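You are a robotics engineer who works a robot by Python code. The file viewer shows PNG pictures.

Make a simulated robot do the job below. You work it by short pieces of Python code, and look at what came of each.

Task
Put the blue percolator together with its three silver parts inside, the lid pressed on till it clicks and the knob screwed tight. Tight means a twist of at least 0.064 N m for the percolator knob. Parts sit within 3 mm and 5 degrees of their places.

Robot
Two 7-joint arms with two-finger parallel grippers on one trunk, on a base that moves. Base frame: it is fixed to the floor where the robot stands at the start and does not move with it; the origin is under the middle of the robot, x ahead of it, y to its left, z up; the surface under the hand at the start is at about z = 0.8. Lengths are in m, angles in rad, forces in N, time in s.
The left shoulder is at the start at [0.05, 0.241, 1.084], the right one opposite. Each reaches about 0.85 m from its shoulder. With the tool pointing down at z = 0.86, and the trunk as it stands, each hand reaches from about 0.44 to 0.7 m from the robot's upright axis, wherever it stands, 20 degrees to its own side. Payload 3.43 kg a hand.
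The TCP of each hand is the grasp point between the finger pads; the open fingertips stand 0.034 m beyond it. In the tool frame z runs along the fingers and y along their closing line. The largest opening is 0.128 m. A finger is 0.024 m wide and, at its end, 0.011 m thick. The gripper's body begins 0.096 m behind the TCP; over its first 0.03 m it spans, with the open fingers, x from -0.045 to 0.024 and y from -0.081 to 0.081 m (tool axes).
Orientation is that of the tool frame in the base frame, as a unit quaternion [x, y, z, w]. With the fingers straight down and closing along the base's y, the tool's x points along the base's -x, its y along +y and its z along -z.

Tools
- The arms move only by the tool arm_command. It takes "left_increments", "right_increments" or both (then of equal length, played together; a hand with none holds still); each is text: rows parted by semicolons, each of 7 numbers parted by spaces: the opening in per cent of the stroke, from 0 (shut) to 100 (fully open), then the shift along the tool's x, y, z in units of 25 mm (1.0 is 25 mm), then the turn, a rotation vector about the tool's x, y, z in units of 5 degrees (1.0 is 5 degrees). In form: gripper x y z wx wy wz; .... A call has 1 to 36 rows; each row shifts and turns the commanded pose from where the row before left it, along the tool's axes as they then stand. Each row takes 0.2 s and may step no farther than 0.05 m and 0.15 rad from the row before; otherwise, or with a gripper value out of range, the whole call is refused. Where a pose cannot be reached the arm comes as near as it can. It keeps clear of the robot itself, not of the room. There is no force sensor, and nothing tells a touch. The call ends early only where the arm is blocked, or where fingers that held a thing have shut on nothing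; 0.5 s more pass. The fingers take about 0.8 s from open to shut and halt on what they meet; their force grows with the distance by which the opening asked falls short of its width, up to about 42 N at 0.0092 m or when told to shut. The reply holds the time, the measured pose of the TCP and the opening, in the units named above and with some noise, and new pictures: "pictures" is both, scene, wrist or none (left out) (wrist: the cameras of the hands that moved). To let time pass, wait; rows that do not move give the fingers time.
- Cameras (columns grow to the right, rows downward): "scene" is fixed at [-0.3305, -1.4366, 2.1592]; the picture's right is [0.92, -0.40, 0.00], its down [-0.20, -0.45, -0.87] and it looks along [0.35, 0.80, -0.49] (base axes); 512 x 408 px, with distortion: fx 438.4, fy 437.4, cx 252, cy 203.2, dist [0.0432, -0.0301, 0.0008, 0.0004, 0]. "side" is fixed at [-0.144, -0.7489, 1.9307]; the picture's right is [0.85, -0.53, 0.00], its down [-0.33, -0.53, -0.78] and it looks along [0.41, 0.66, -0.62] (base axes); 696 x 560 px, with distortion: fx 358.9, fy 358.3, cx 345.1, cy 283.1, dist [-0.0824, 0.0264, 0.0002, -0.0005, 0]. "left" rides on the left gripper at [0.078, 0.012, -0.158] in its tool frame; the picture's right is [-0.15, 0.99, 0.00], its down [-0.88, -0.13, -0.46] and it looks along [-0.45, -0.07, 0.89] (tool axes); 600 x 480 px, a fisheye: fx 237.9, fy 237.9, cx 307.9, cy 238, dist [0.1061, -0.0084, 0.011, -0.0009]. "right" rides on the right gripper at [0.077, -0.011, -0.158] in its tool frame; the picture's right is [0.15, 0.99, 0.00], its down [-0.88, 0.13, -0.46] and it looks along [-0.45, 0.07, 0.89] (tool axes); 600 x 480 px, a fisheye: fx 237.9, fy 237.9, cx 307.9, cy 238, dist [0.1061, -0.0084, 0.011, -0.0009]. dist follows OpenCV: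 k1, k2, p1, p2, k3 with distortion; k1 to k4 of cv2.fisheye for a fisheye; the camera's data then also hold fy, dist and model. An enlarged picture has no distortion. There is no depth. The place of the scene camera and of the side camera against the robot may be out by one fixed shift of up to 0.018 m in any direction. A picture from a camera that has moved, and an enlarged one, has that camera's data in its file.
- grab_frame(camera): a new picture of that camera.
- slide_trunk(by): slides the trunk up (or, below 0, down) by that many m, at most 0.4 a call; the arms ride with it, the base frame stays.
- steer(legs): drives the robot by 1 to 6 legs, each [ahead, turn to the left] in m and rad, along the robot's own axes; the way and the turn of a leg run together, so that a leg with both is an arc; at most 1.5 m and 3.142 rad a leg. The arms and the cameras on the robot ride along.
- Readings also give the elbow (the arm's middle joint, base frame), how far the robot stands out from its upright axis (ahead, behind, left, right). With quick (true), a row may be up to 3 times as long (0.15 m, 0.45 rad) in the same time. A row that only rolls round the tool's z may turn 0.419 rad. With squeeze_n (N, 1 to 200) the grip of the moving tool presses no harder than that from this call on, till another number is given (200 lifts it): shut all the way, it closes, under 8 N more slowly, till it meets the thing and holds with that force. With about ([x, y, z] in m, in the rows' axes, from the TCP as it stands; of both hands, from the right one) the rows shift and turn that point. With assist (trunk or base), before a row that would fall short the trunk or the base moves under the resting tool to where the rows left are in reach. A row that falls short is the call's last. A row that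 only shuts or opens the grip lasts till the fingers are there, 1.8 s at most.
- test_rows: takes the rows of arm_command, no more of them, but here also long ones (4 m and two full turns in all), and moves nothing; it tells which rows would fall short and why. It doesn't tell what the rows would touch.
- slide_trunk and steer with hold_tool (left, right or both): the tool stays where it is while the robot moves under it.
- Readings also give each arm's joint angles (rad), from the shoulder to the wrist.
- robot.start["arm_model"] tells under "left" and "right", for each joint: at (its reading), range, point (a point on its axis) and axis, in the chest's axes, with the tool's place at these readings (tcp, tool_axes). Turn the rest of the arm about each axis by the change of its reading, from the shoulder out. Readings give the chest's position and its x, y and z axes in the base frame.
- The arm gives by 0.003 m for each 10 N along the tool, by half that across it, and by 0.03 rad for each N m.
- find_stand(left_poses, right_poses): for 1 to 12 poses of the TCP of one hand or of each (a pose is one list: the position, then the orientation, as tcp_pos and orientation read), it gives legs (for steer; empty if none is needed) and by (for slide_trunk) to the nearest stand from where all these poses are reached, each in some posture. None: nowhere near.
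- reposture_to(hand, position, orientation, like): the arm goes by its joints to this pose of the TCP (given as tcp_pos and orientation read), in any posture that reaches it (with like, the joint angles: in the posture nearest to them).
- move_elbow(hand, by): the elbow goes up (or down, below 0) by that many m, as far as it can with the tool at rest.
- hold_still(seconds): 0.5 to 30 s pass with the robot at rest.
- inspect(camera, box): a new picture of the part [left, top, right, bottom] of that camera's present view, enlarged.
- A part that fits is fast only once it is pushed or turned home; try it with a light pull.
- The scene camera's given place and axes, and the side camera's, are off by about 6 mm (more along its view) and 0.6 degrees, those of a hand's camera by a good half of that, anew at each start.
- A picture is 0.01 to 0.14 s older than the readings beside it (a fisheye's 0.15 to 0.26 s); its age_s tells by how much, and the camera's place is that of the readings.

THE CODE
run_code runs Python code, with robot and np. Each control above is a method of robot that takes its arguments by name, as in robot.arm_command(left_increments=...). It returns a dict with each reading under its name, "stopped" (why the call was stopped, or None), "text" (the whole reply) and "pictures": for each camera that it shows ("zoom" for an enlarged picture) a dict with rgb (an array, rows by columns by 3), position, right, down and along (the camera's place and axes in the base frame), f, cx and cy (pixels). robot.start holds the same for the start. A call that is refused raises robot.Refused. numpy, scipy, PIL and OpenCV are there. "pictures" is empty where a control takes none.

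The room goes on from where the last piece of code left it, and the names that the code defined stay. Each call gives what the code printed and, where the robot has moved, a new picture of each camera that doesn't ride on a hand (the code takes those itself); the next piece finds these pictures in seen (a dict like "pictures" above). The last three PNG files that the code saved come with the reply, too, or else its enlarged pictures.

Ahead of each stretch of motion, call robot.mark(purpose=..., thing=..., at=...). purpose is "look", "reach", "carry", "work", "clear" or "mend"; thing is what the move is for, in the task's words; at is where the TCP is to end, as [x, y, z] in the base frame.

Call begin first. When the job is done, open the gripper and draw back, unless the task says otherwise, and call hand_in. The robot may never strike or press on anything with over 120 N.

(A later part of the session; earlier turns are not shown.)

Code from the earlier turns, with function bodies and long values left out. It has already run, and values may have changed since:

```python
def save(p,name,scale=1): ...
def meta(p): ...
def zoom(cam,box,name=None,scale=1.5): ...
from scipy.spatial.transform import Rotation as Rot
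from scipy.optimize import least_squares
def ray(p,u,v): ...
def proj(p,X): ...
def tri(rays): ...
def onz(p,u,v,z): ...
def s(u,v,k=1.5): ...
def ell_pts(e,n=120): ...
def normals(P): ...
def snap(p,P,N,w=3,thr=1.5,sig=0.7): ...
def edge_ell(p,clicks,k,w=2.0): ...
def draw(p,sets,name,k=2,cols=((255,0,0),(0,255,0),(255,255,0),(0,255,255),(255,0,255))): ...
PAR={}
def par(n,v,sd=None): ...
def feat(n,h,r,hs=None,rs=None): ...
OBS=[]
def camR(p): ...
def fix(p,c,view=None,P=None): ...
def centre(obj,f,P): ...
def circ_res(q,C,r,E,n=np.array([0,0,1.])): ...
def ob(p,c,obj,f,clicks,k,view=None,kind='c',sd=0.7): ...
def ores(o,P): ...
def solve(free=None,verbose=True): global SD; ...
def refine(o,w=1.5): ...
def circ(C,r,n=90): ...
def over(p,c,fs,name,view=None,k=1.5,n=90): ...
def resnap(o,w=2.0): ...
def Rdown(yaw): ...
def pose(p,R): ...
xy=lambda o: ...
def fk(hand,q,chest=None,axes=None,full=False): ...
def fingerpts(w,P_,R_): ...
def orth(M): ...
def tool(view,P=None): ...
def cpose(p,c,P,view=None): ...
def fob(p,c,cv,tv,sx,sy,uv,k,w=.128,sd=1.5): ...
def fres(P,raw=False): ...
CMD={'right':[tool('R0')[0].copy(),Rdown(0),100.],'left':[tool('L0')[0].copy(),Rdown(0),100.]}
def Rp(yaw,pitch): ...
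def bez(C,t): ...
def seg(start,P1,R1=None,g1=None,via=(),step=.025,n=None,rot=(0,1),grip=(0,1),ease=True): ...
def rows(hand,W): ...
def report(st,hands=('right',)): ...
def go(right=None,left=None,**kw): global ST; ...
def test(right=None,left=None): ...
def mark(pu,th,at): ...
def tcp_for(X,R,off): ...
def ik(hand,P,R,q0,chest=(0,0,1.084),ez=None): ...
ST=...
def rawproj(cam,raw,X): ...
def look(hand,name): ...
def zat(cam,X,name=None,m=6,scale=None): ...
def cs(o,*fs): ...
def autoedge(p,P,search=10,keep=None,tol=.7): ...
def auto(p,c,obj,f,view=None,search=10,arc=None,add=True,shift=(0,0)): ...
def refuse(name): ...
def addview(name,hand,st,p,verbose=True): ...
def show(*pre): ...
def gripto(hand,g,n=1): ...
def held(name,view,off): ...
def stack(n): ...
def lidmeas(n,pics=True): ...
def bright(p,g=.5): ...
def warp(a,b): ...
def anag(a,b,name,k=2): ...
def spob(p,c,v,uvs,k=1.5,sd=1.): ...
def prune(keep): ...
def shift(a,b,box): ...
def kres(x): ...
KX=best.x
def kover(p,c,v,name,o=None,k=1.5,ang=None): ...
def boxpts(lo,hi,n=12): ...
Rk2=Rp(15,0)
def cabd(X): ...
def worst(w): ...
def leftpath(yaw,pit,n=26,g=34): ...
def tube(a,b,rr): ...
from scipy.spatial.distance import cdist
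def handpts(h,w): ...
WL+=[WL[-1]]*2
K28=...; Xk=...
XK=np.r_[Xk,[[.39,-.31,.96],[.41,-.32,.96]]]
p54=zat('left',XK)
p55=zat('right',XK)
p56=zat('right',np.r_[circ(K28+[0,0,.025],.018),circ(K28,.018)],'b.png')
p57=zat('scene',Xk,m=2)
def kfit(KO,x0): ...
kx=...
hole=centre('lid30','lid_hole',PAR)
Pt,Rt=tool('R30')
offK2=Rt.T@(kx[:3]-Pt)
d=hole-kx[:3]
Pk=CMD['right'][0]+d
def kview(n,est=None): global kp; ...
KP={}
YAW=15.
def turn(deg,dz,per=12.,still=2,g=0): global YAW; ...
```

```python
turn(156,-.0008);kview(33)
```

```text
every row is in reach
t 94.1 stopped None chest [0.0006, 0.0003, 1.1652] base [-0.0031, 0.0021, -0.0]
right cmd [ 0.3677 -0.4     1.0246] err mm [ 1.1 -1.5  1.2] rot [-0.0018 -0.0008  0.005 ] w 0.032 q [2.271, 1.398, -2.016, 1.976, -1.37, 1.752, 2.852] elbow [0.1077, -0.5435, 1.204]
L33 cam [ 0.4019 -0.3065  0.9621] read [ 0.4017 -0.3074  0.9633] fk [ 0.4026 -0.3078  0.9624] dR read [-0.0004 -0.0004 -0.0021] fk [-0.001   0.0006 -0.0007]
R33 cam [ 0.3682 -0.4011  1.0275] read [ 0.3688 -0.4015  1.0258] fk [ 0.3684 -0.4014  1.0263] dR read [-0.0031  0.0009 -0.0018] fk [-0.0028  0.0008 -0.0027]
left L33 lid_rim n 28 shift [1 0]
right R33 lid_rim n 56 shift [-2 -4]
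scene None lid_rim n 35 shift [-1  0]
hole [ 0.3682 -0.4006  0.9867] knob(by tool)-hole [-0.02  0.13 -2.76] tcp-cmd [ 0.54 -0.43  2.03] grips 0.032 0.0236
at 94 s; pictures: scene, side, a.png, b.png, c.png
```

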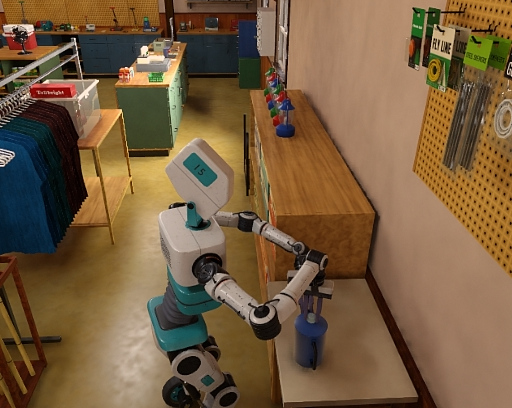

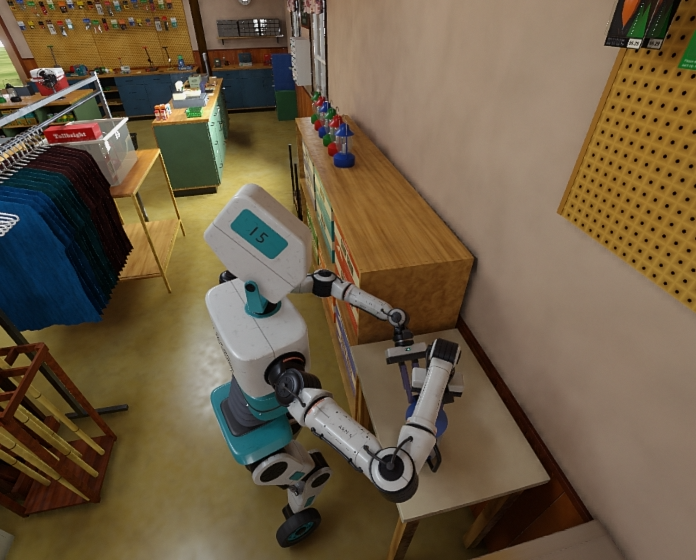

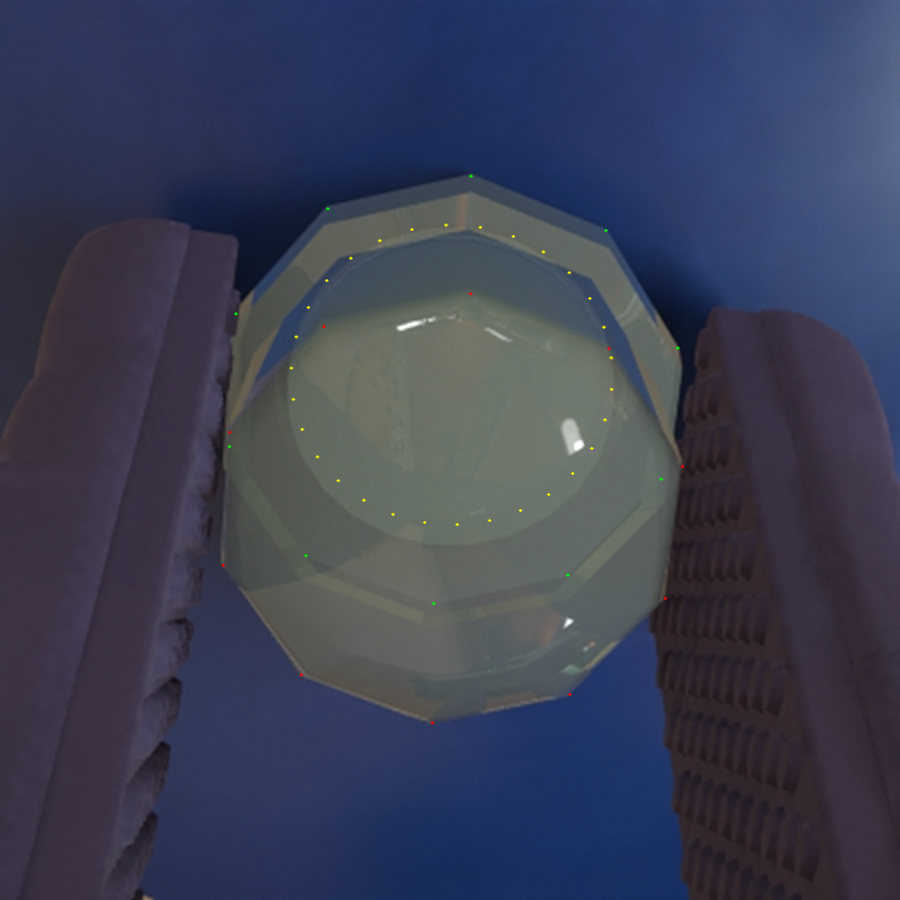

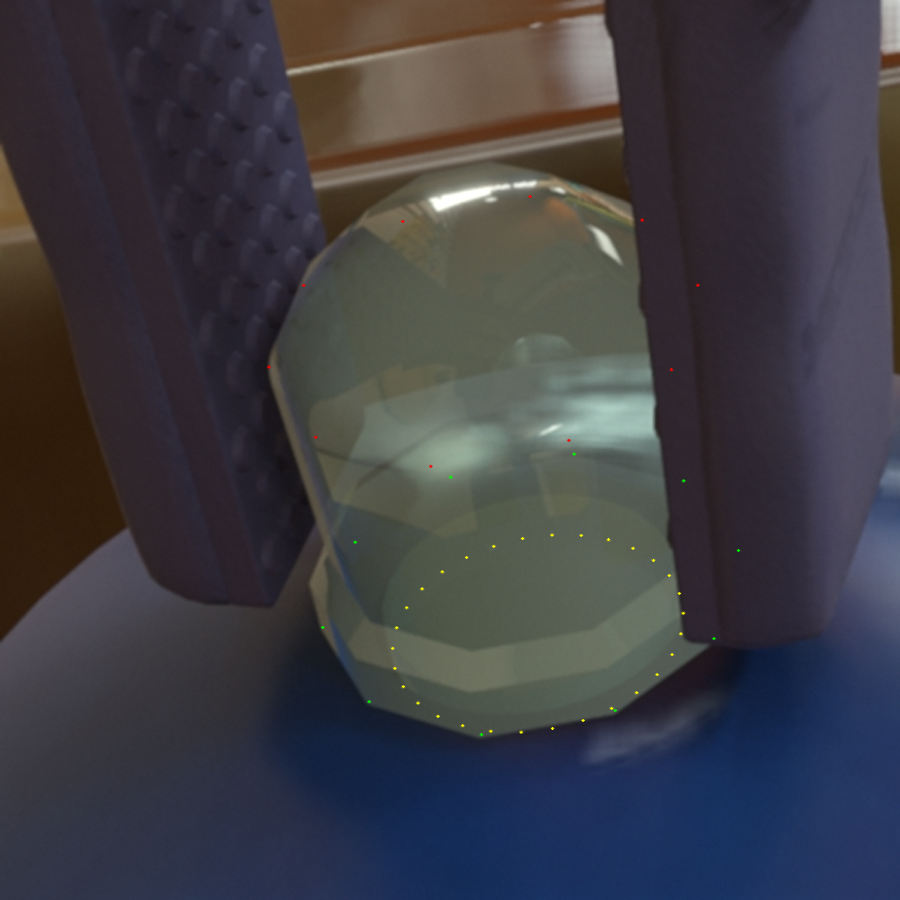

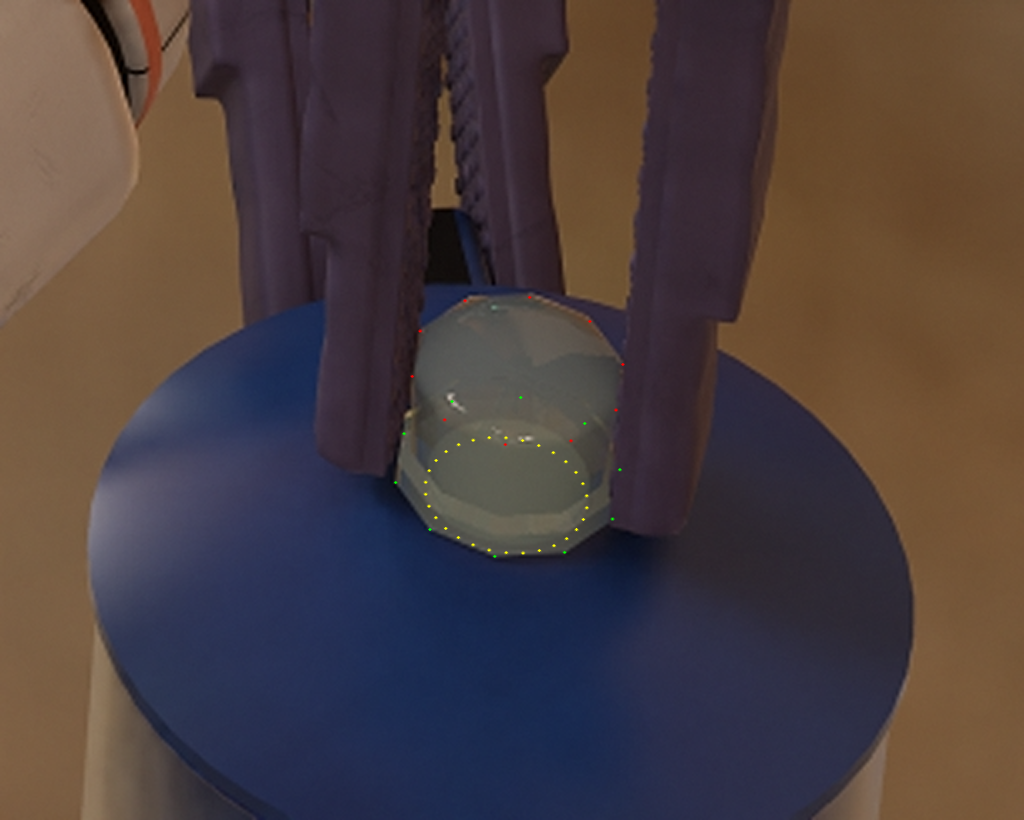

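```python
P1=CMD['right'][0]+[0,0,.0016]
W=[[P1,Rp(YAW,0),0],[P1,Rp(YAW,0),33]]
n=14
for i in range(1,n+1):
    u=i/n;u=.5*u+.5*(3*u*u-2*u**3);W.append([P1,Rp(YAW+252*u,0),33])
W+=[W[-1],[P1,Rp(YAW+252,0),0]]
tr=robot.test_rows(right_increments=rows('right',W))['text'];print(tr)
if 'every row' in tr:
    go(W,squeeze_n=9);YAW+=252;kview(34)
    if abs(ST['right_grip_width']-.032)<.001:
        turn(140,-.0012,per=10);kview(35)
```

```text
every row is in reach
t 99.0 stopped None chest [0.0008, 0.0002, 1.1647] base [-0.0031, 0.0021, -0.0]
right cmd [ 0.3677 -0.4     1.0262] err mm [ 1.3 -1.9 -0.6] rot [ 0.0017 -0.001  -0.0031] w 0.0324 q [2.218, 1.403, -1.957, 1.976, -1.374, 1.761, -1.541] elbow [0.1084, -0.5453, 1.2013]
L34 cam [ 0.402  -0.3066  0.9621] read [ 0.4018 -0.3075  0.9633] fk [ 0.4028 -0.3081  0.9632] dR read [-0.0004 -0.0004 -0.0012] fk [-0.0029  0.0001  0.0005]
R34 cam [ 0.3674 -0.4008  1.027 ] read [ 0.369  -0.4019  1.0256] fk [ 0.3682 -0.4011  1.0257] dR read [ 0.0019  0.0022 -0.0023] fk [0.0014 0.0026 0.0013]
left L34 lid_rim n 31 shift [ 0 -2]
right R34 lid_rim n 61 shift [-1 -1]
scene None lid_rim n 32 shift [0 0]
hole [ 0.3683 -0.4006  0.9867] knob(by tool)-hole [ 0.34 -0.36 -3.04] tcp-cmd [ 0.8  -0.98  0.16] grips 0.0324 0.0236
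every row is in reach
t 102.3 stopped None chest [-0.0009, -0.0006, 1.1644] base [-0.0031, 0.0021, -0.0]
right cmd [ 0.3677 -0.4     1.025 ] err mm [ 1.3 -1.3 -0.9] rot [-0.0039  0.0007  0.0043] w 0.0321 q [2.26, 1.395, -2.004, 1.972, -1.368, 1.756, 0.899] elbow [0.1114, -0.5418, 1.2042]
L35 cam [ 0.4022 -0.3066  0.9621] read [ 0.402  -0.3075  0.9633] fk [ 0.4034 -0.3074  0.9639] dR read [ 0.0001 -0.0002  0.0014] fk [-0.001   0.0017  0.0017]
R35 cam [ 0.3694 -0.4004  1.0253] read [ 0.369  -0.4013  1.0241] fk [ 0.3687 -0.4013  1.026 ] dR read [-0.0009 -0.0008  0.0015] fk [ 0.0017  0.0009 -0.0003]
left L35 lid_rim n 33 shift [ 0 -2]
right R35 lid_rim n 60 shift [2 0]
scene None lid_rim n 33 shift [-1  0]
hole [ 0.3681 -0.4005  0.9868] knob(by tool)-hole [ 0.47 -0.31 -4.16] tcp-cmd [ 1.   -0.65  0.3 ] grips 0.0321 0.0236
at 102 s; pictures: scene, side, a.png, b.png, c.png
```

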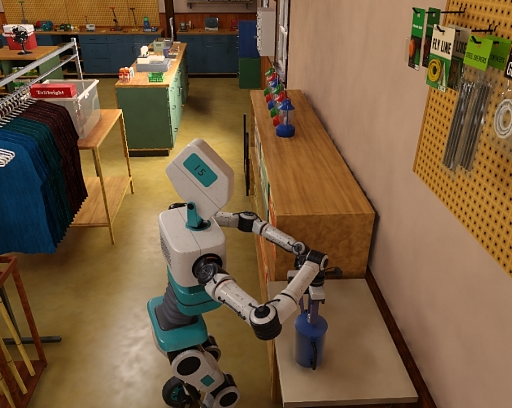

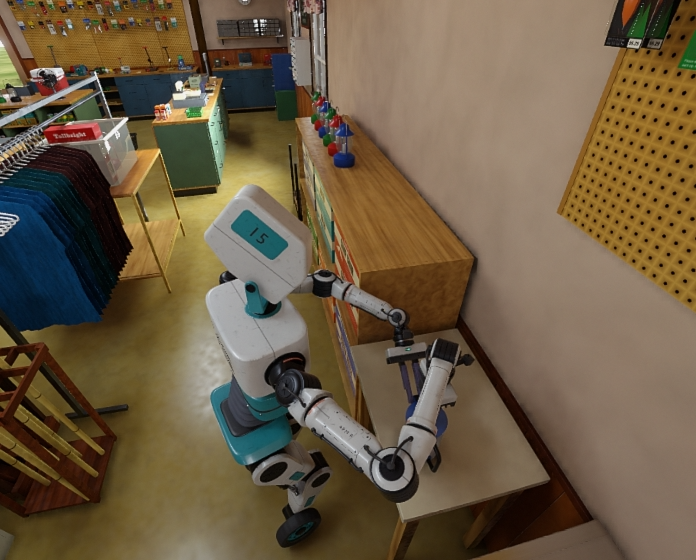

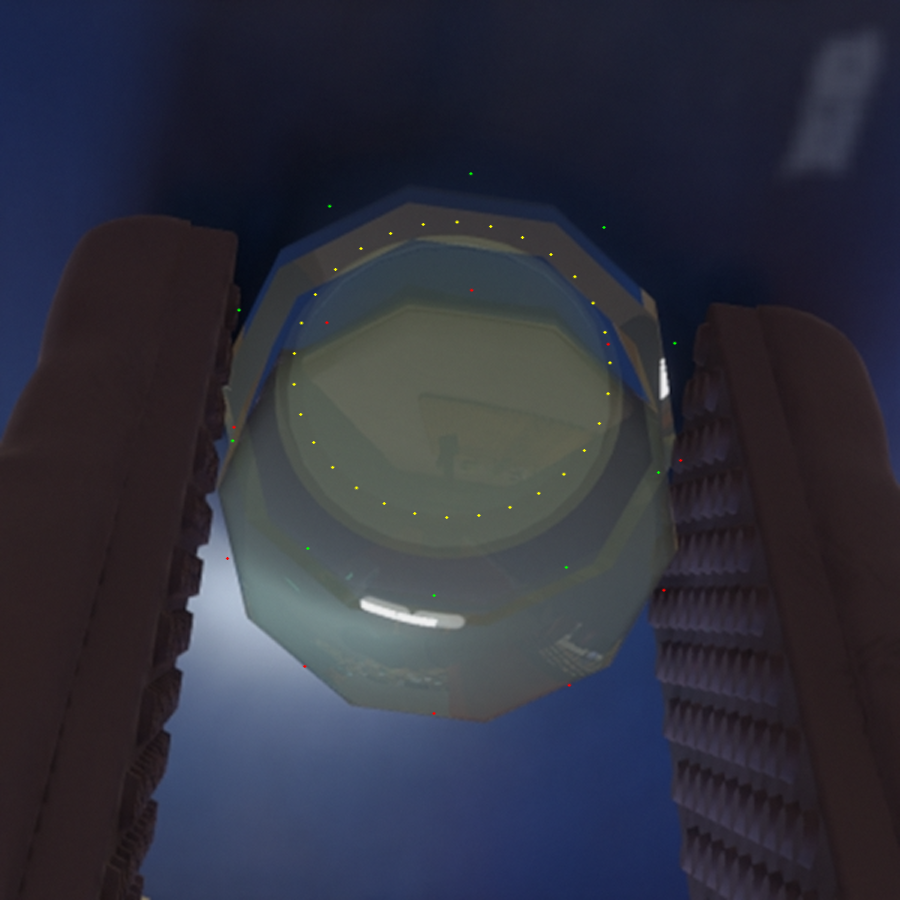

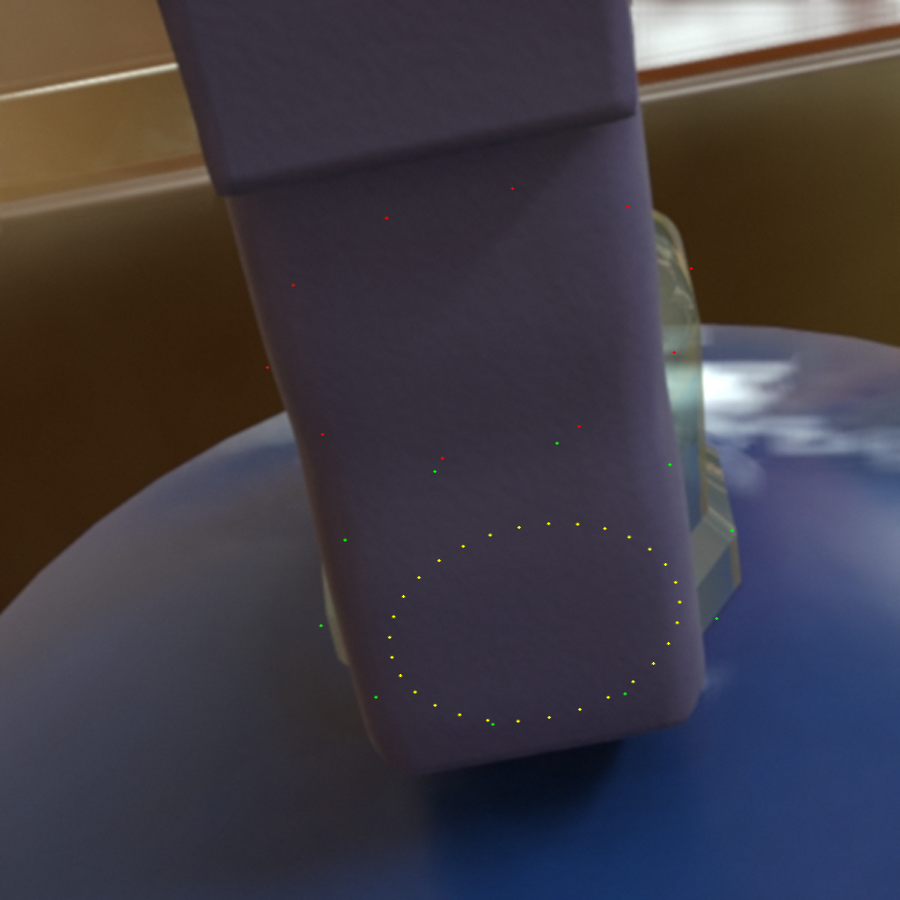

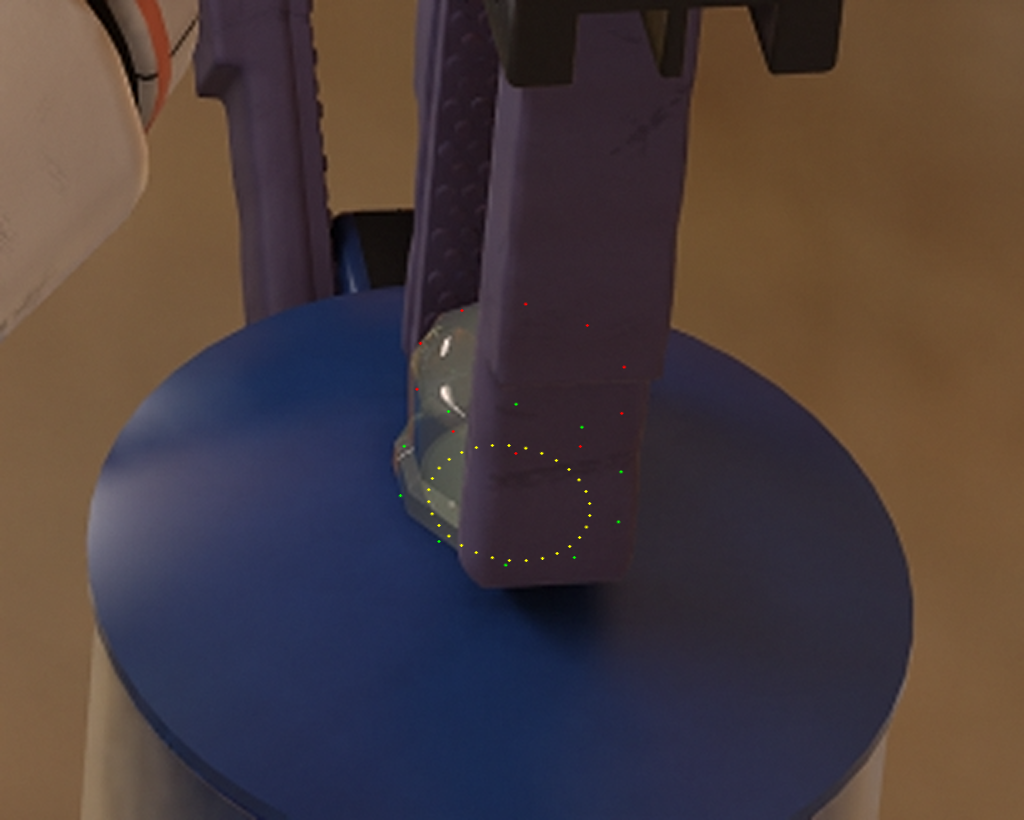

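```python
def kmeas(n,flo,top):
    Pt,Rt=tool(f'R{n}');h=centre(f'lid{n}','lid_hole',PAR);q=fix(KP[n][0],'right',f'R{n}')
    x=kfit([(KP[n][0],'right',f'R{n}','flo',flo,1.5,2),(KP[n][0],'right',f'R{n}','top',top,1.5,2)],Pt+Rt@offK2)
    print('knob-hole',((x[:3]-h)*1e3).round(2),'angle mod 36',np.degrees(x[3])%36);return x
k35=kmeas(35,[(410,185),(556,207),(282,248)],[(485,721),(354,705),(247,616),(218,489),(610,664),(677,548)])
print('start angle',np.degrees(kx[3])%36,'expected if no slip',(np.degrees(kx[3])-466)%36)
P0=CMD['right'][0];W=[[P0,Rp(YAW-a,0),0] for a in (3,8,14,20,25,27,27,27)]
go(W,squeeze_n=12);YAW-=27;kview(36)
```

```text
rms 0.55 [ 0.   0.2 -0.7 -0.3  0.2  0.6  0.6 -0.1 -1.6 -0.7 -0.1 -0.  -0.1 -0.2
  0.4 -0.1  0.5  0.8]
knob-hole [-0.13 -0.05 -3.87] angle mod 36 35.44289847976415
start angle 19.15670381131225 expected if no slip 21.15670381131224
t 104.0 stopped None chest [0.001, 0.0006, 1.1641] base [-0.0031, 0.0021, -0.0]
right cmd [ 0.3677 -0.4     1.025 ] err mm [ 1.3 -1.  -0.5] rot [0.    0.    0.008] w 0.032 q [2.314, 1.395, -2.065, 1.977, -1.363, 1.742, 1.363] elbow [0.1092, -0.5436, 1.2067]
L36 cam [ 0.4022 -0.3065  0.9621] read [ 0.4019 -0.3075  0.9633] fk [ 0.4033 -0.3076  0.9631] dR read [-0.0031 -0.0004 -0.0004] fk [-0.0028  0.0015  0.0014]
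R36 cam [ 0.3686 -0.4005  1.0256] read [ 0.369  -0.401   1.0245] fk [ 0.3682 -0.4008  1.0248] dR read [ 0.0002 -0.0023 -0.0004] fk [ 0.0012 -0.0026  0.    ]
left L36 lid_rim n 29 shift [ 0 -1]
right R36 lid_rim n 60 shift [ 1 -2]
scene None lid_rim n 33 shift [-1  0]
hole [ 0.3682 -0.4005  0.9868] knob(by tool)-hole [-0.34  0.11 -4.63] tcp-cmd [ 0.21 -0.33 -0.22] grips 0.032 0.0236
at 104 s; pictures: scene, side, a.png, b.png, c.png
```

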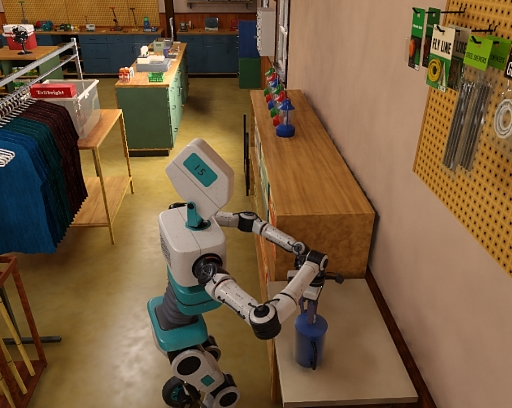

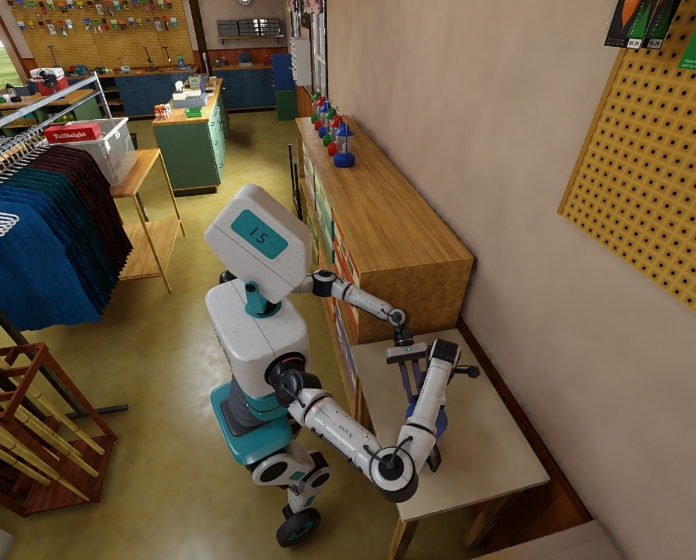

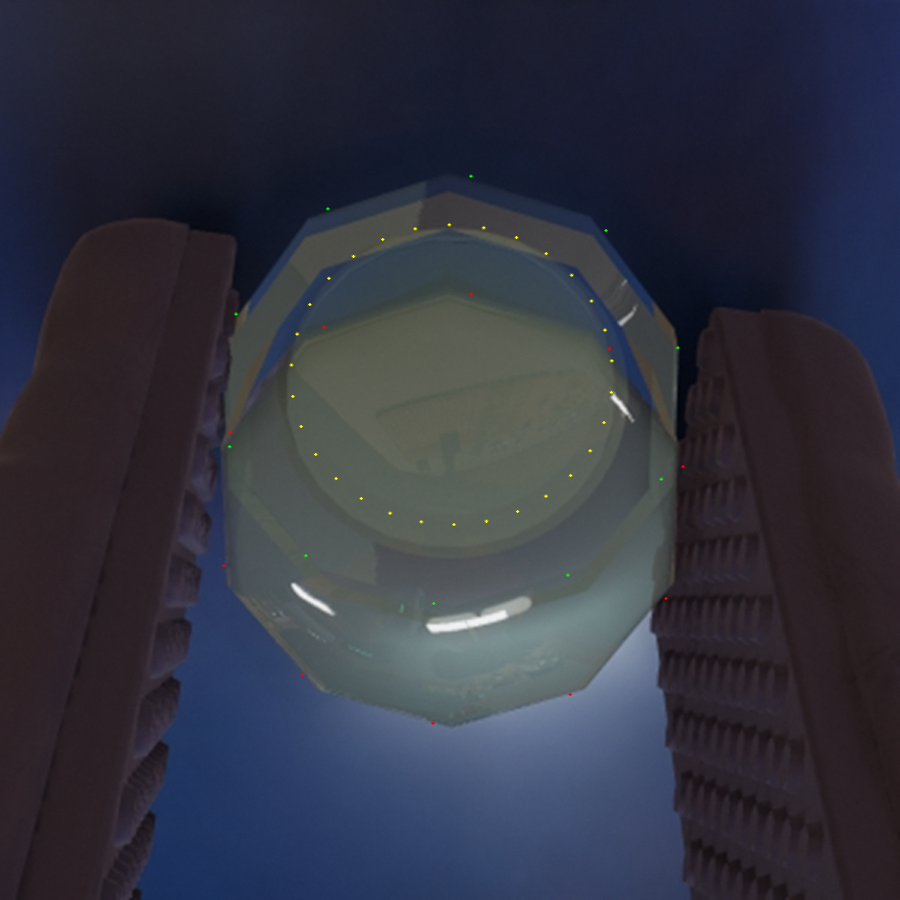

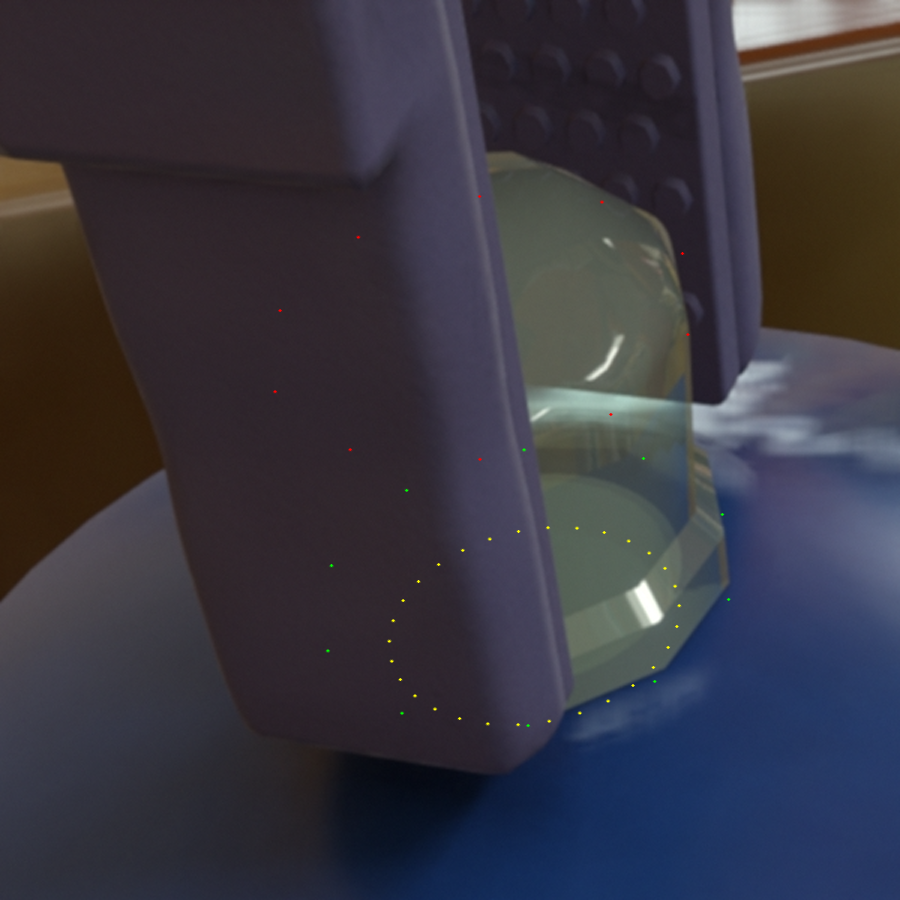

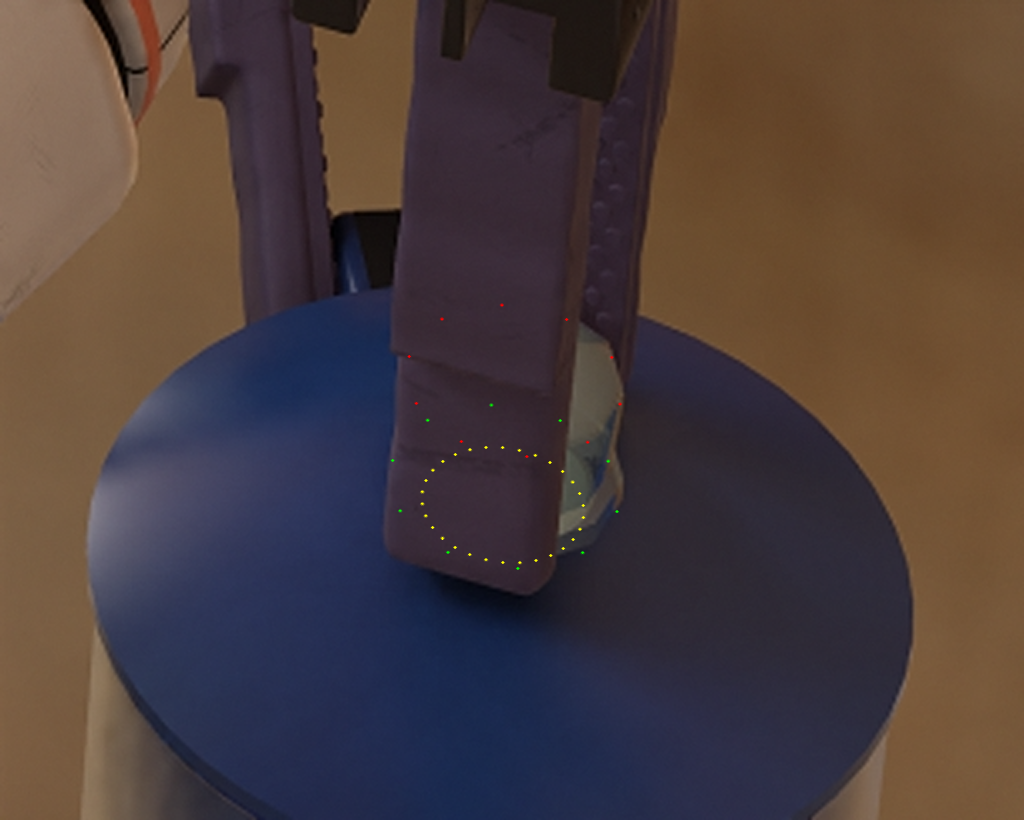

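```python
k36=kmeas(36,[(449,174),(590,217),(308,218)],[(453,727),(322,689),(229,583),(586,687),(674,585)])
P0=CMD['right'][0];R0_=CMD['right'][1]
go([[P0+[0,0,z],R0_,0] for z in (.0008,.0016,.0016,.0016)]);kview(37)
anag(KP[36][4],KP[37][4],'a.png',1.5);anag(KP[36][3],KP[37][3],'b.png',1.5);anag(KP[36][2],KP[37][2],'c.png',2)
```

```text
rms 0.58 [ 0.2  0.1  0.1  0.1  0.5  0.4 -0.2 -0.3 -1.8 -0.2 -0.3  0.8  0.5 -0.1
  0.2 -0.8]
knob-hole [ 0.01 -0.15 -3.39] angle mod 36 35.590749703964086
t 104.9 stopped None chest [0.0011, 0.0005, 1.1641] base [-0.0031, 0.0021, -0.0]
right cmd [ 0.3677 -0.4     1.0266] err mm [ 1.3 -1.1 -2.1] rot [0.0026 0.0011 0.0062] w 0.032 q [2.313, 1.396, -2.065, 1.977, -1.363, 1.744, 1.363] elbow [0.1108, -0.5446, 1.2057]
L37 cam [ 0.4022 -0.3066  0.9621] read [ 0.4019 -0.3076  0.9633] fk [ 0.4024 -0.3076  0.9623] dR read [ 0.     -0.0002  0.001 ] fk [-0.0008  0.0025  0.0003]
R37 cam [ 0.3686 -0.4006  1.0257] read [ 0.369  -0.4011  1.0245] fk [ 0.3675 -0.4012  1.0244] dR read [ 0.002  -0.0013 -0.0021] fk [ 0.      0.     -0.0005]
left L37 lid_rim n 29 shift [2 0]
right R37 lid_rim n 60 shift [ 2 -1]
scene None lid_rim n 34 shift [-1  0]
hole [ 0.3681 -0.4006  0.9867] knob(by tool)-hole [-0.34  0.12 -4.68] tcp-cmd [ 0.21 -0.41 -1.89] grips 0.032 0.0236
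at 105 s; pictures: scene, side, a.png, b.png, c.png
```

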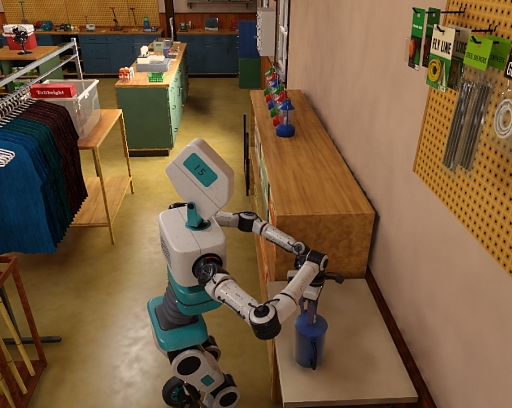

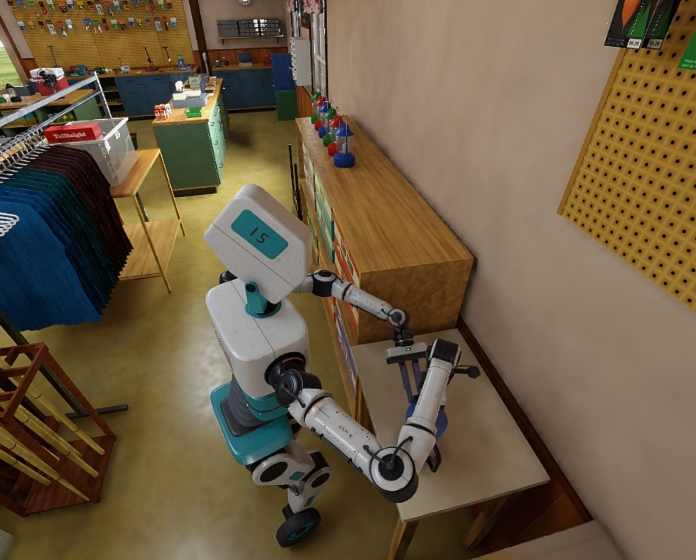

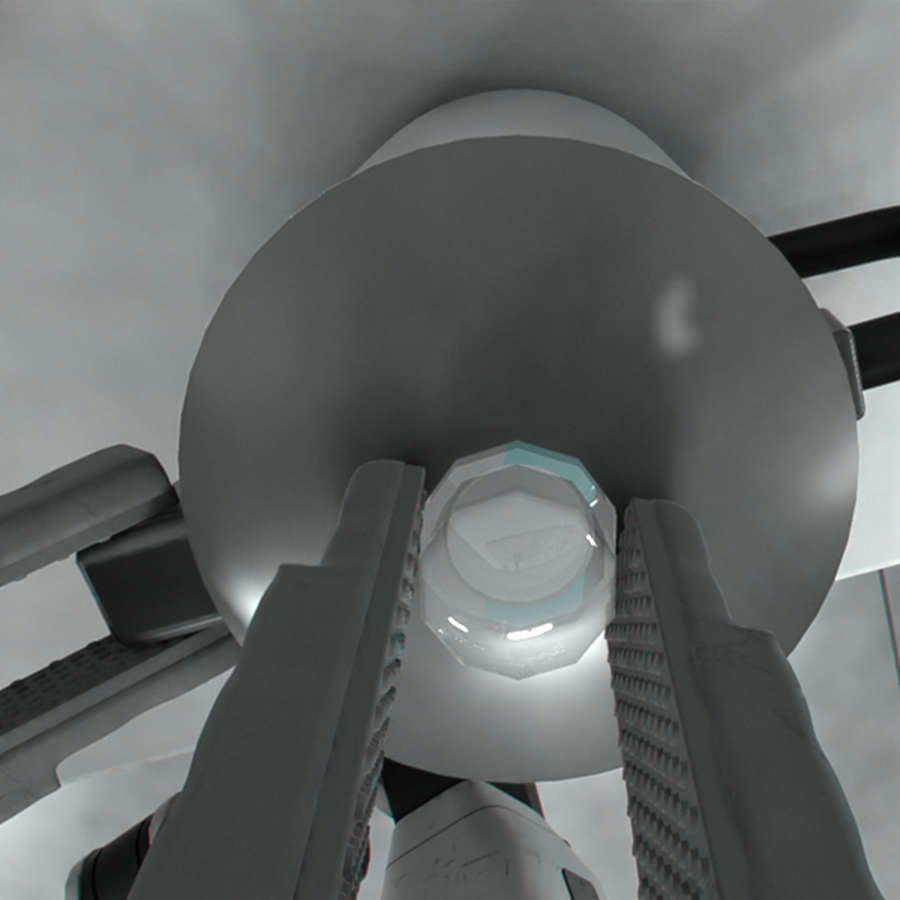

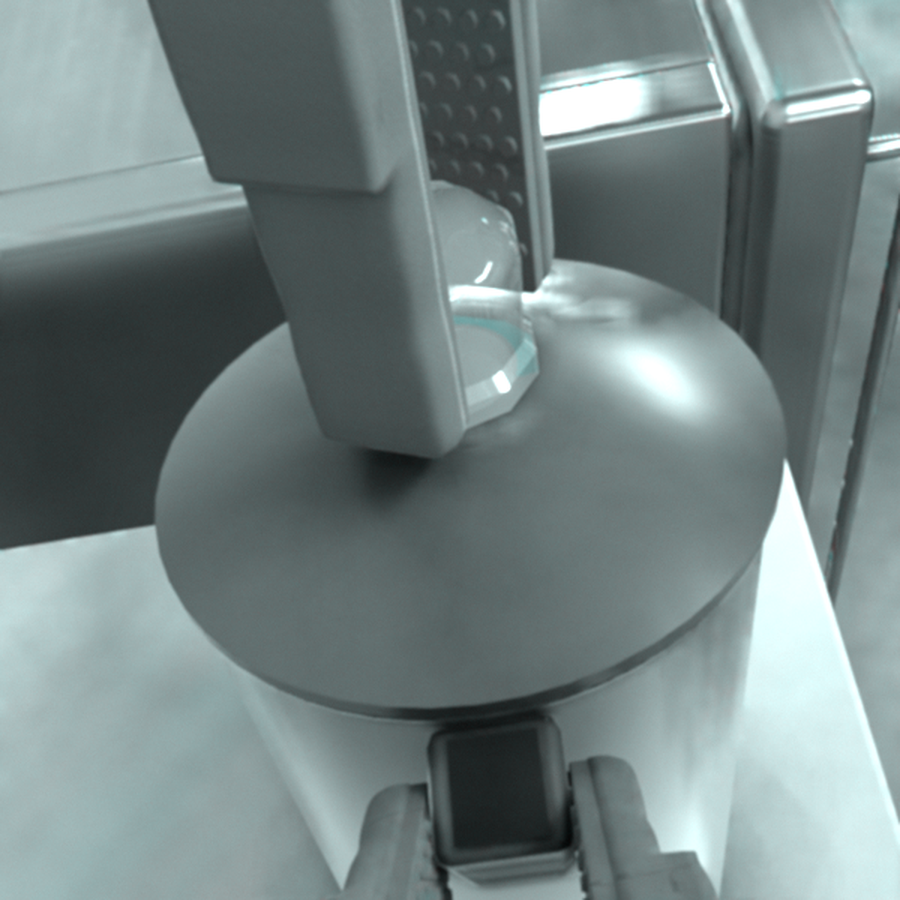

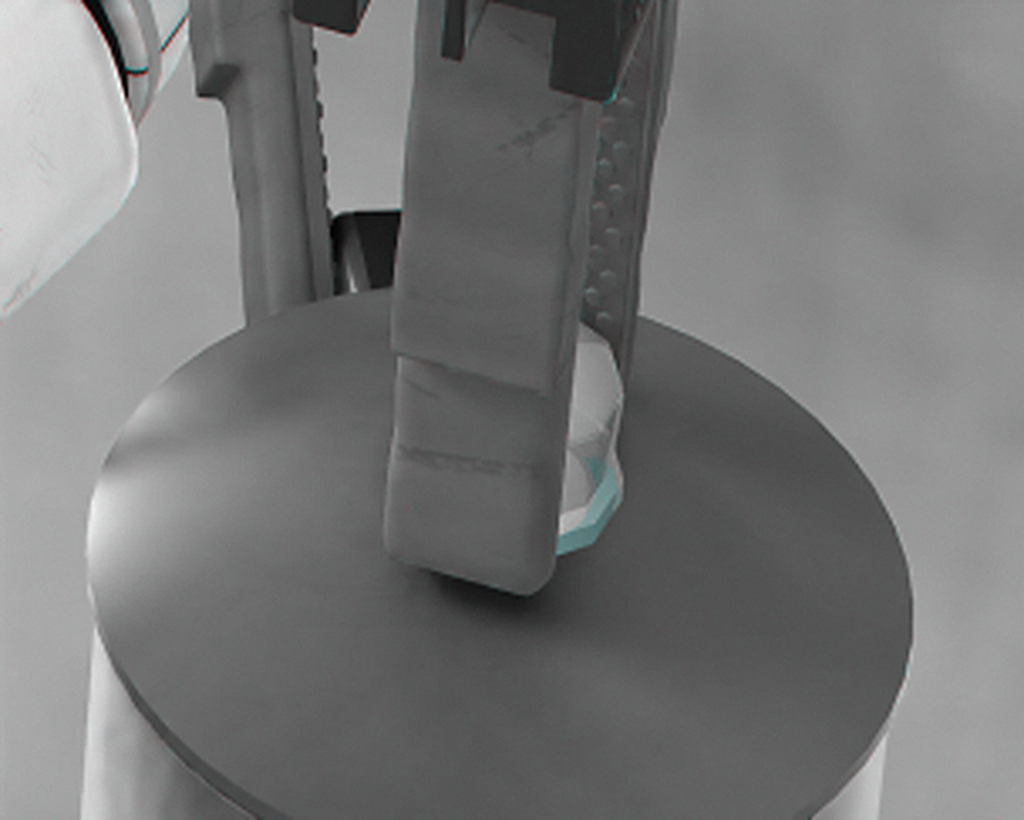

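```python
PR=P0.copy();PL,RL,_=CMD['left']
WRr=[[PR,R0_,0],[PR,R0_,42],[PR,R0_,42],[PR,R0_,42]];WLr=[[PL,RL,0],[PL,RL,34],[PL,RL,34],[PL,RL,34]]
WRr+=seg(WRr[-1],PR+[.015,-.04,.10],R0_,70,via=[PR+[0,0,.06],PR+[0,0,.08]],n=11,grip=(.3,.9))
Lend=WL[15];print(Lend[0])
WLr+=seg(WLr[-1],Lend[0],Lend[1],70,via=[PL+[.002,.006,.05],PL+[.002,.015,.07]],n=11,rot=(.3,1),grip=(.45,.95))
print([round(worst(w[0]-w[1].apply([0,0,.235])),3) for w in WLr]);print([round(cdist(handpts('left',a),handpts('right',b)).min(),3) for a,b in zip(WLr,WRr)])
tr=robot.test_rows(right_increments=rows('right',WRr),left_increments=rows('left',WLr))['text'];print(tr)
if 'every row' in tr and min(worst(w[0]-w[1].apply([0,0,.235])) for w in WLr)>.07:
    mark('clear','blue percolator',WRr[-1][0]);go(WRr,WLr)
    look('right','R40');look('left','L40')
    fin=zoom('scene',[280,300,345,378],'a.png',2)
    pf=zat('left',np.r_[Xk,cs('pot','pot_base')],'b.png');pg=zat('right',Xk);over(pg,'right',[('lid30','lid_rim')],'c.png','R40')
```

```text
[ 0.3483627  -0.18886855  1.04741284]
[np.float64(0.084), np.float64(0.084), np.float64(0.084), np.float64(0.084), np.float64(0.083), np.float64(0.08), np.float64(0.077), np.float64(0.072), np.float64(0.072), np.float64(0.075), np.float64(0.079), np.float64(0.083), np.float64(0.087), np.float64(0.091), np.float64(0.092)]
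[np.float64(0.046), np.float64(0.046), np.float64(0.046), np.float64(0.046), np.float64(0.045), np.float64(0.043), np.float64(0.043), np.float64(0.05), np.float64(0.064), np.float64(0.083), np.float64(0.105), np.float64(0.129), np.float64(0.15), np.float64(0.167), np.float64(0.178)]
every row is in reach
t 109.0 stopped None chest [-0.0003, 0.0008, 1.1627] base [-0.0031, 0.0021, -0.0]
right cmd [ 0.3827 -0.44    1.125 ] err mm [ 0.7 -1.9 -0.8] rot [ 0.      0.     -0.0027] w 0.0891 q [2.428, 1.283, -1.962, 1.684, -1.286, 1.974, 1.216] elbow [0.1273, -0.5329, 1.2377]
left cmd [ 0.3484 -0.1889  1.0474] err mm [0.5 0.7 0.1] rot [-0.003  -0.0032 -0.0007] w 0.0897 q [1.852, -0.035, -1.613, 1.415, -0.962, 1.147, -0.702] elbow [0.3482, 0.2091, 1.2483]
R40 cam [ 0.3831 -0.4409  1.1262] read [ 0.3834 -0.4419  1.1242] fk [ 0.3837 -0.4414  1.1248] dR read [ 0.002   0.0004 -0.002 ] fk [ 0.0001 -0.0019 -0.0005]
L40 cam [ 0.3488 -0.1886  1.0467] read [ 0.3489 -0.1882  1.0475] fk [ 0.3489 -0.1884  1.0467] dR read [-0.0015  0.0029  0.0001] fk [ 0.0007  0.0003 -0.0011]
at 109 s; pictures: scene, side, a.png, b.png, c.png
```

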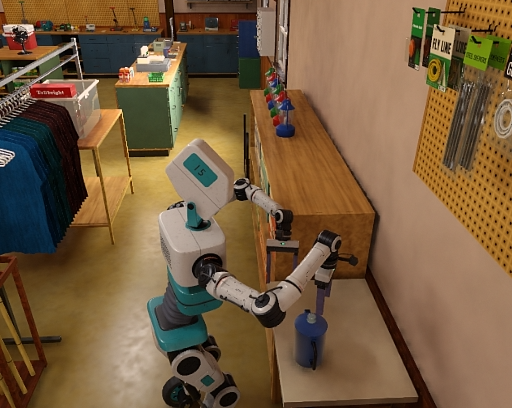

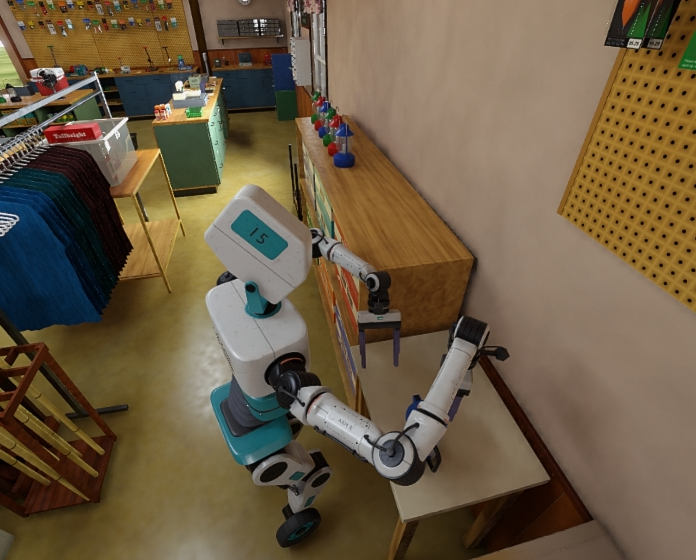

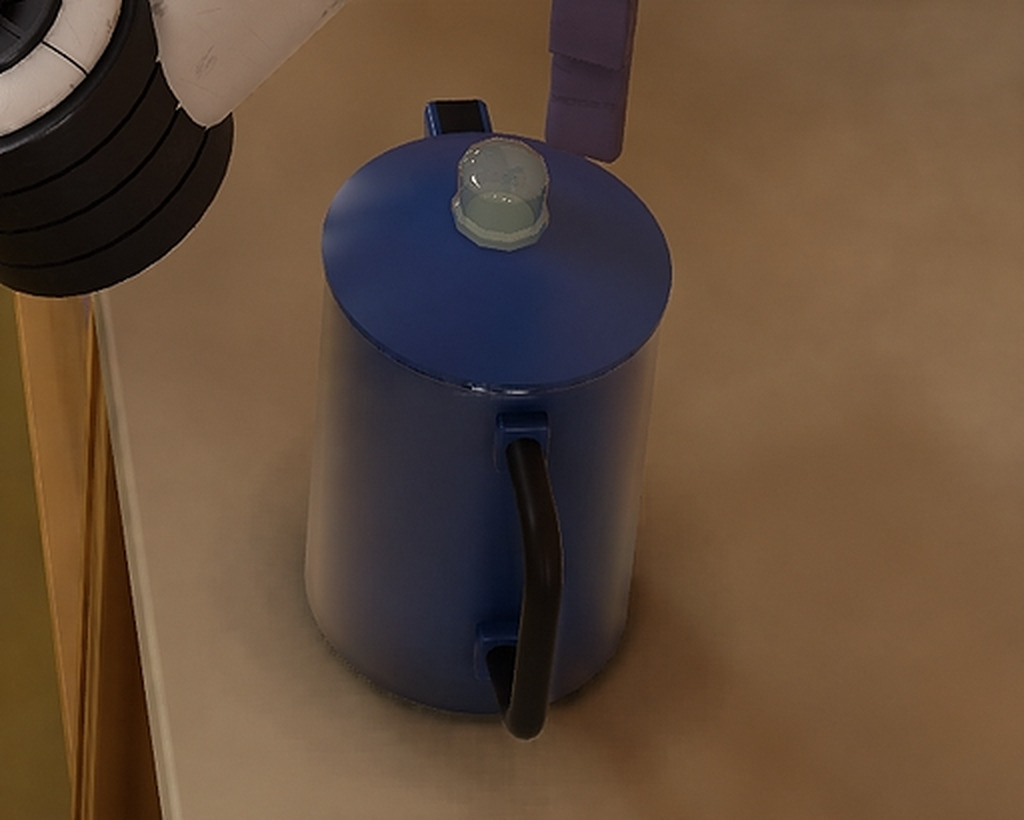

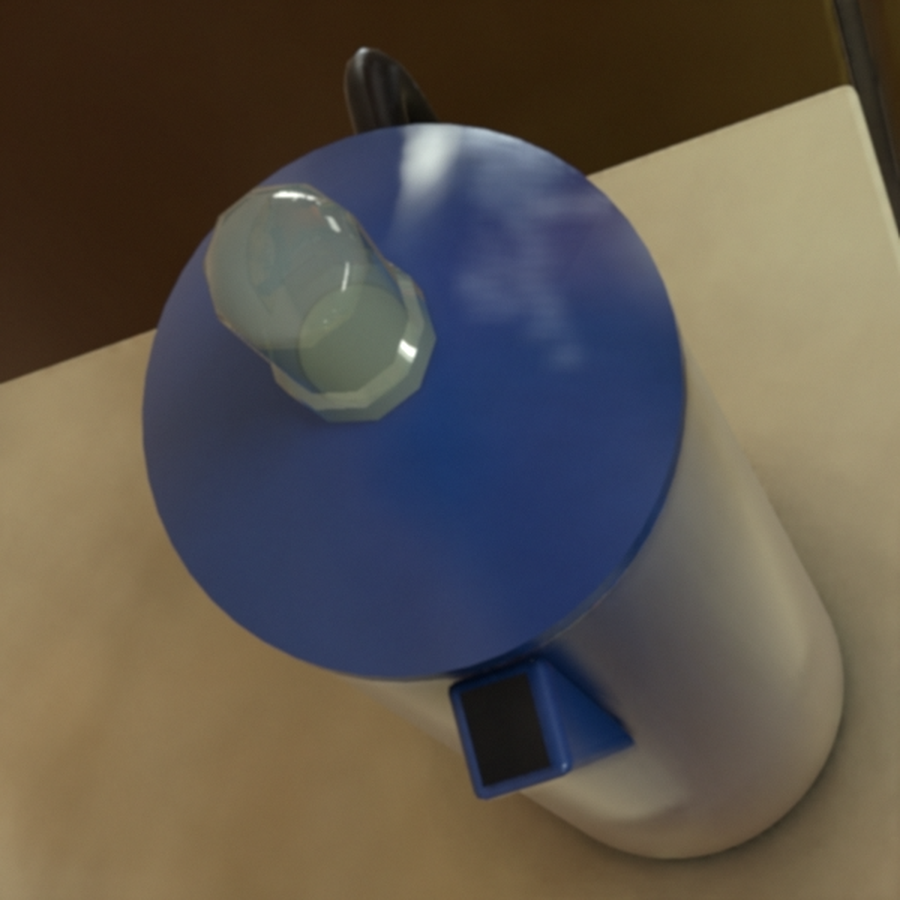

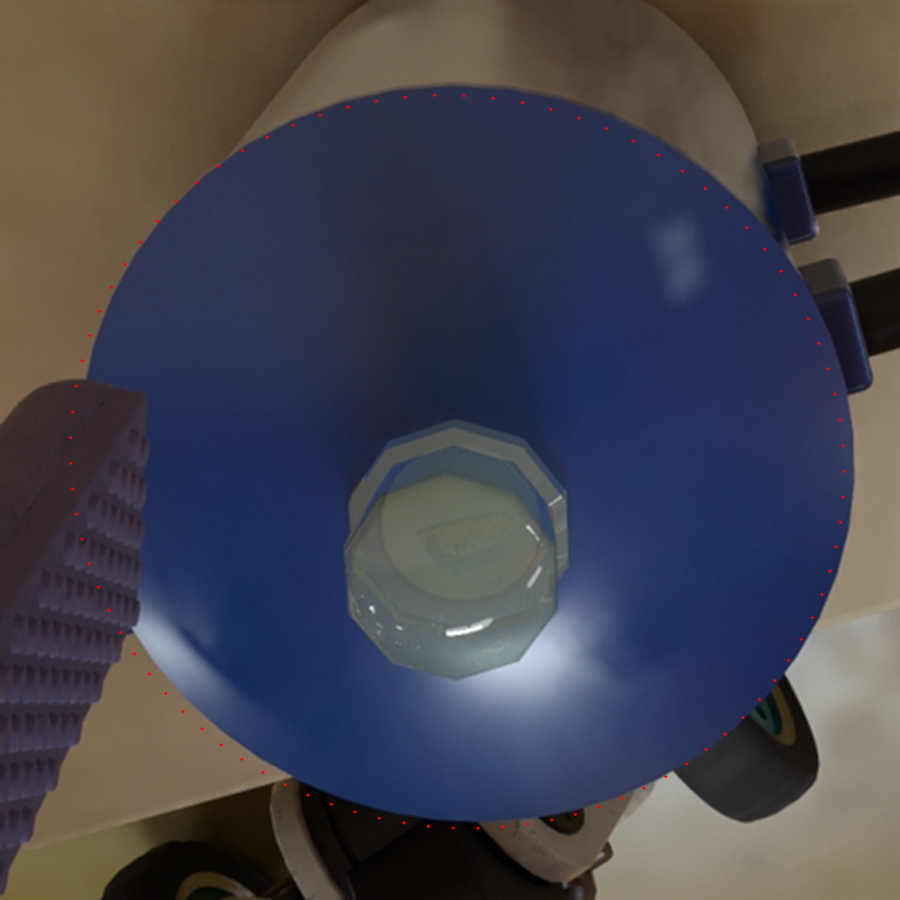

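Request:
hand_in()

```text
Handed in.
```

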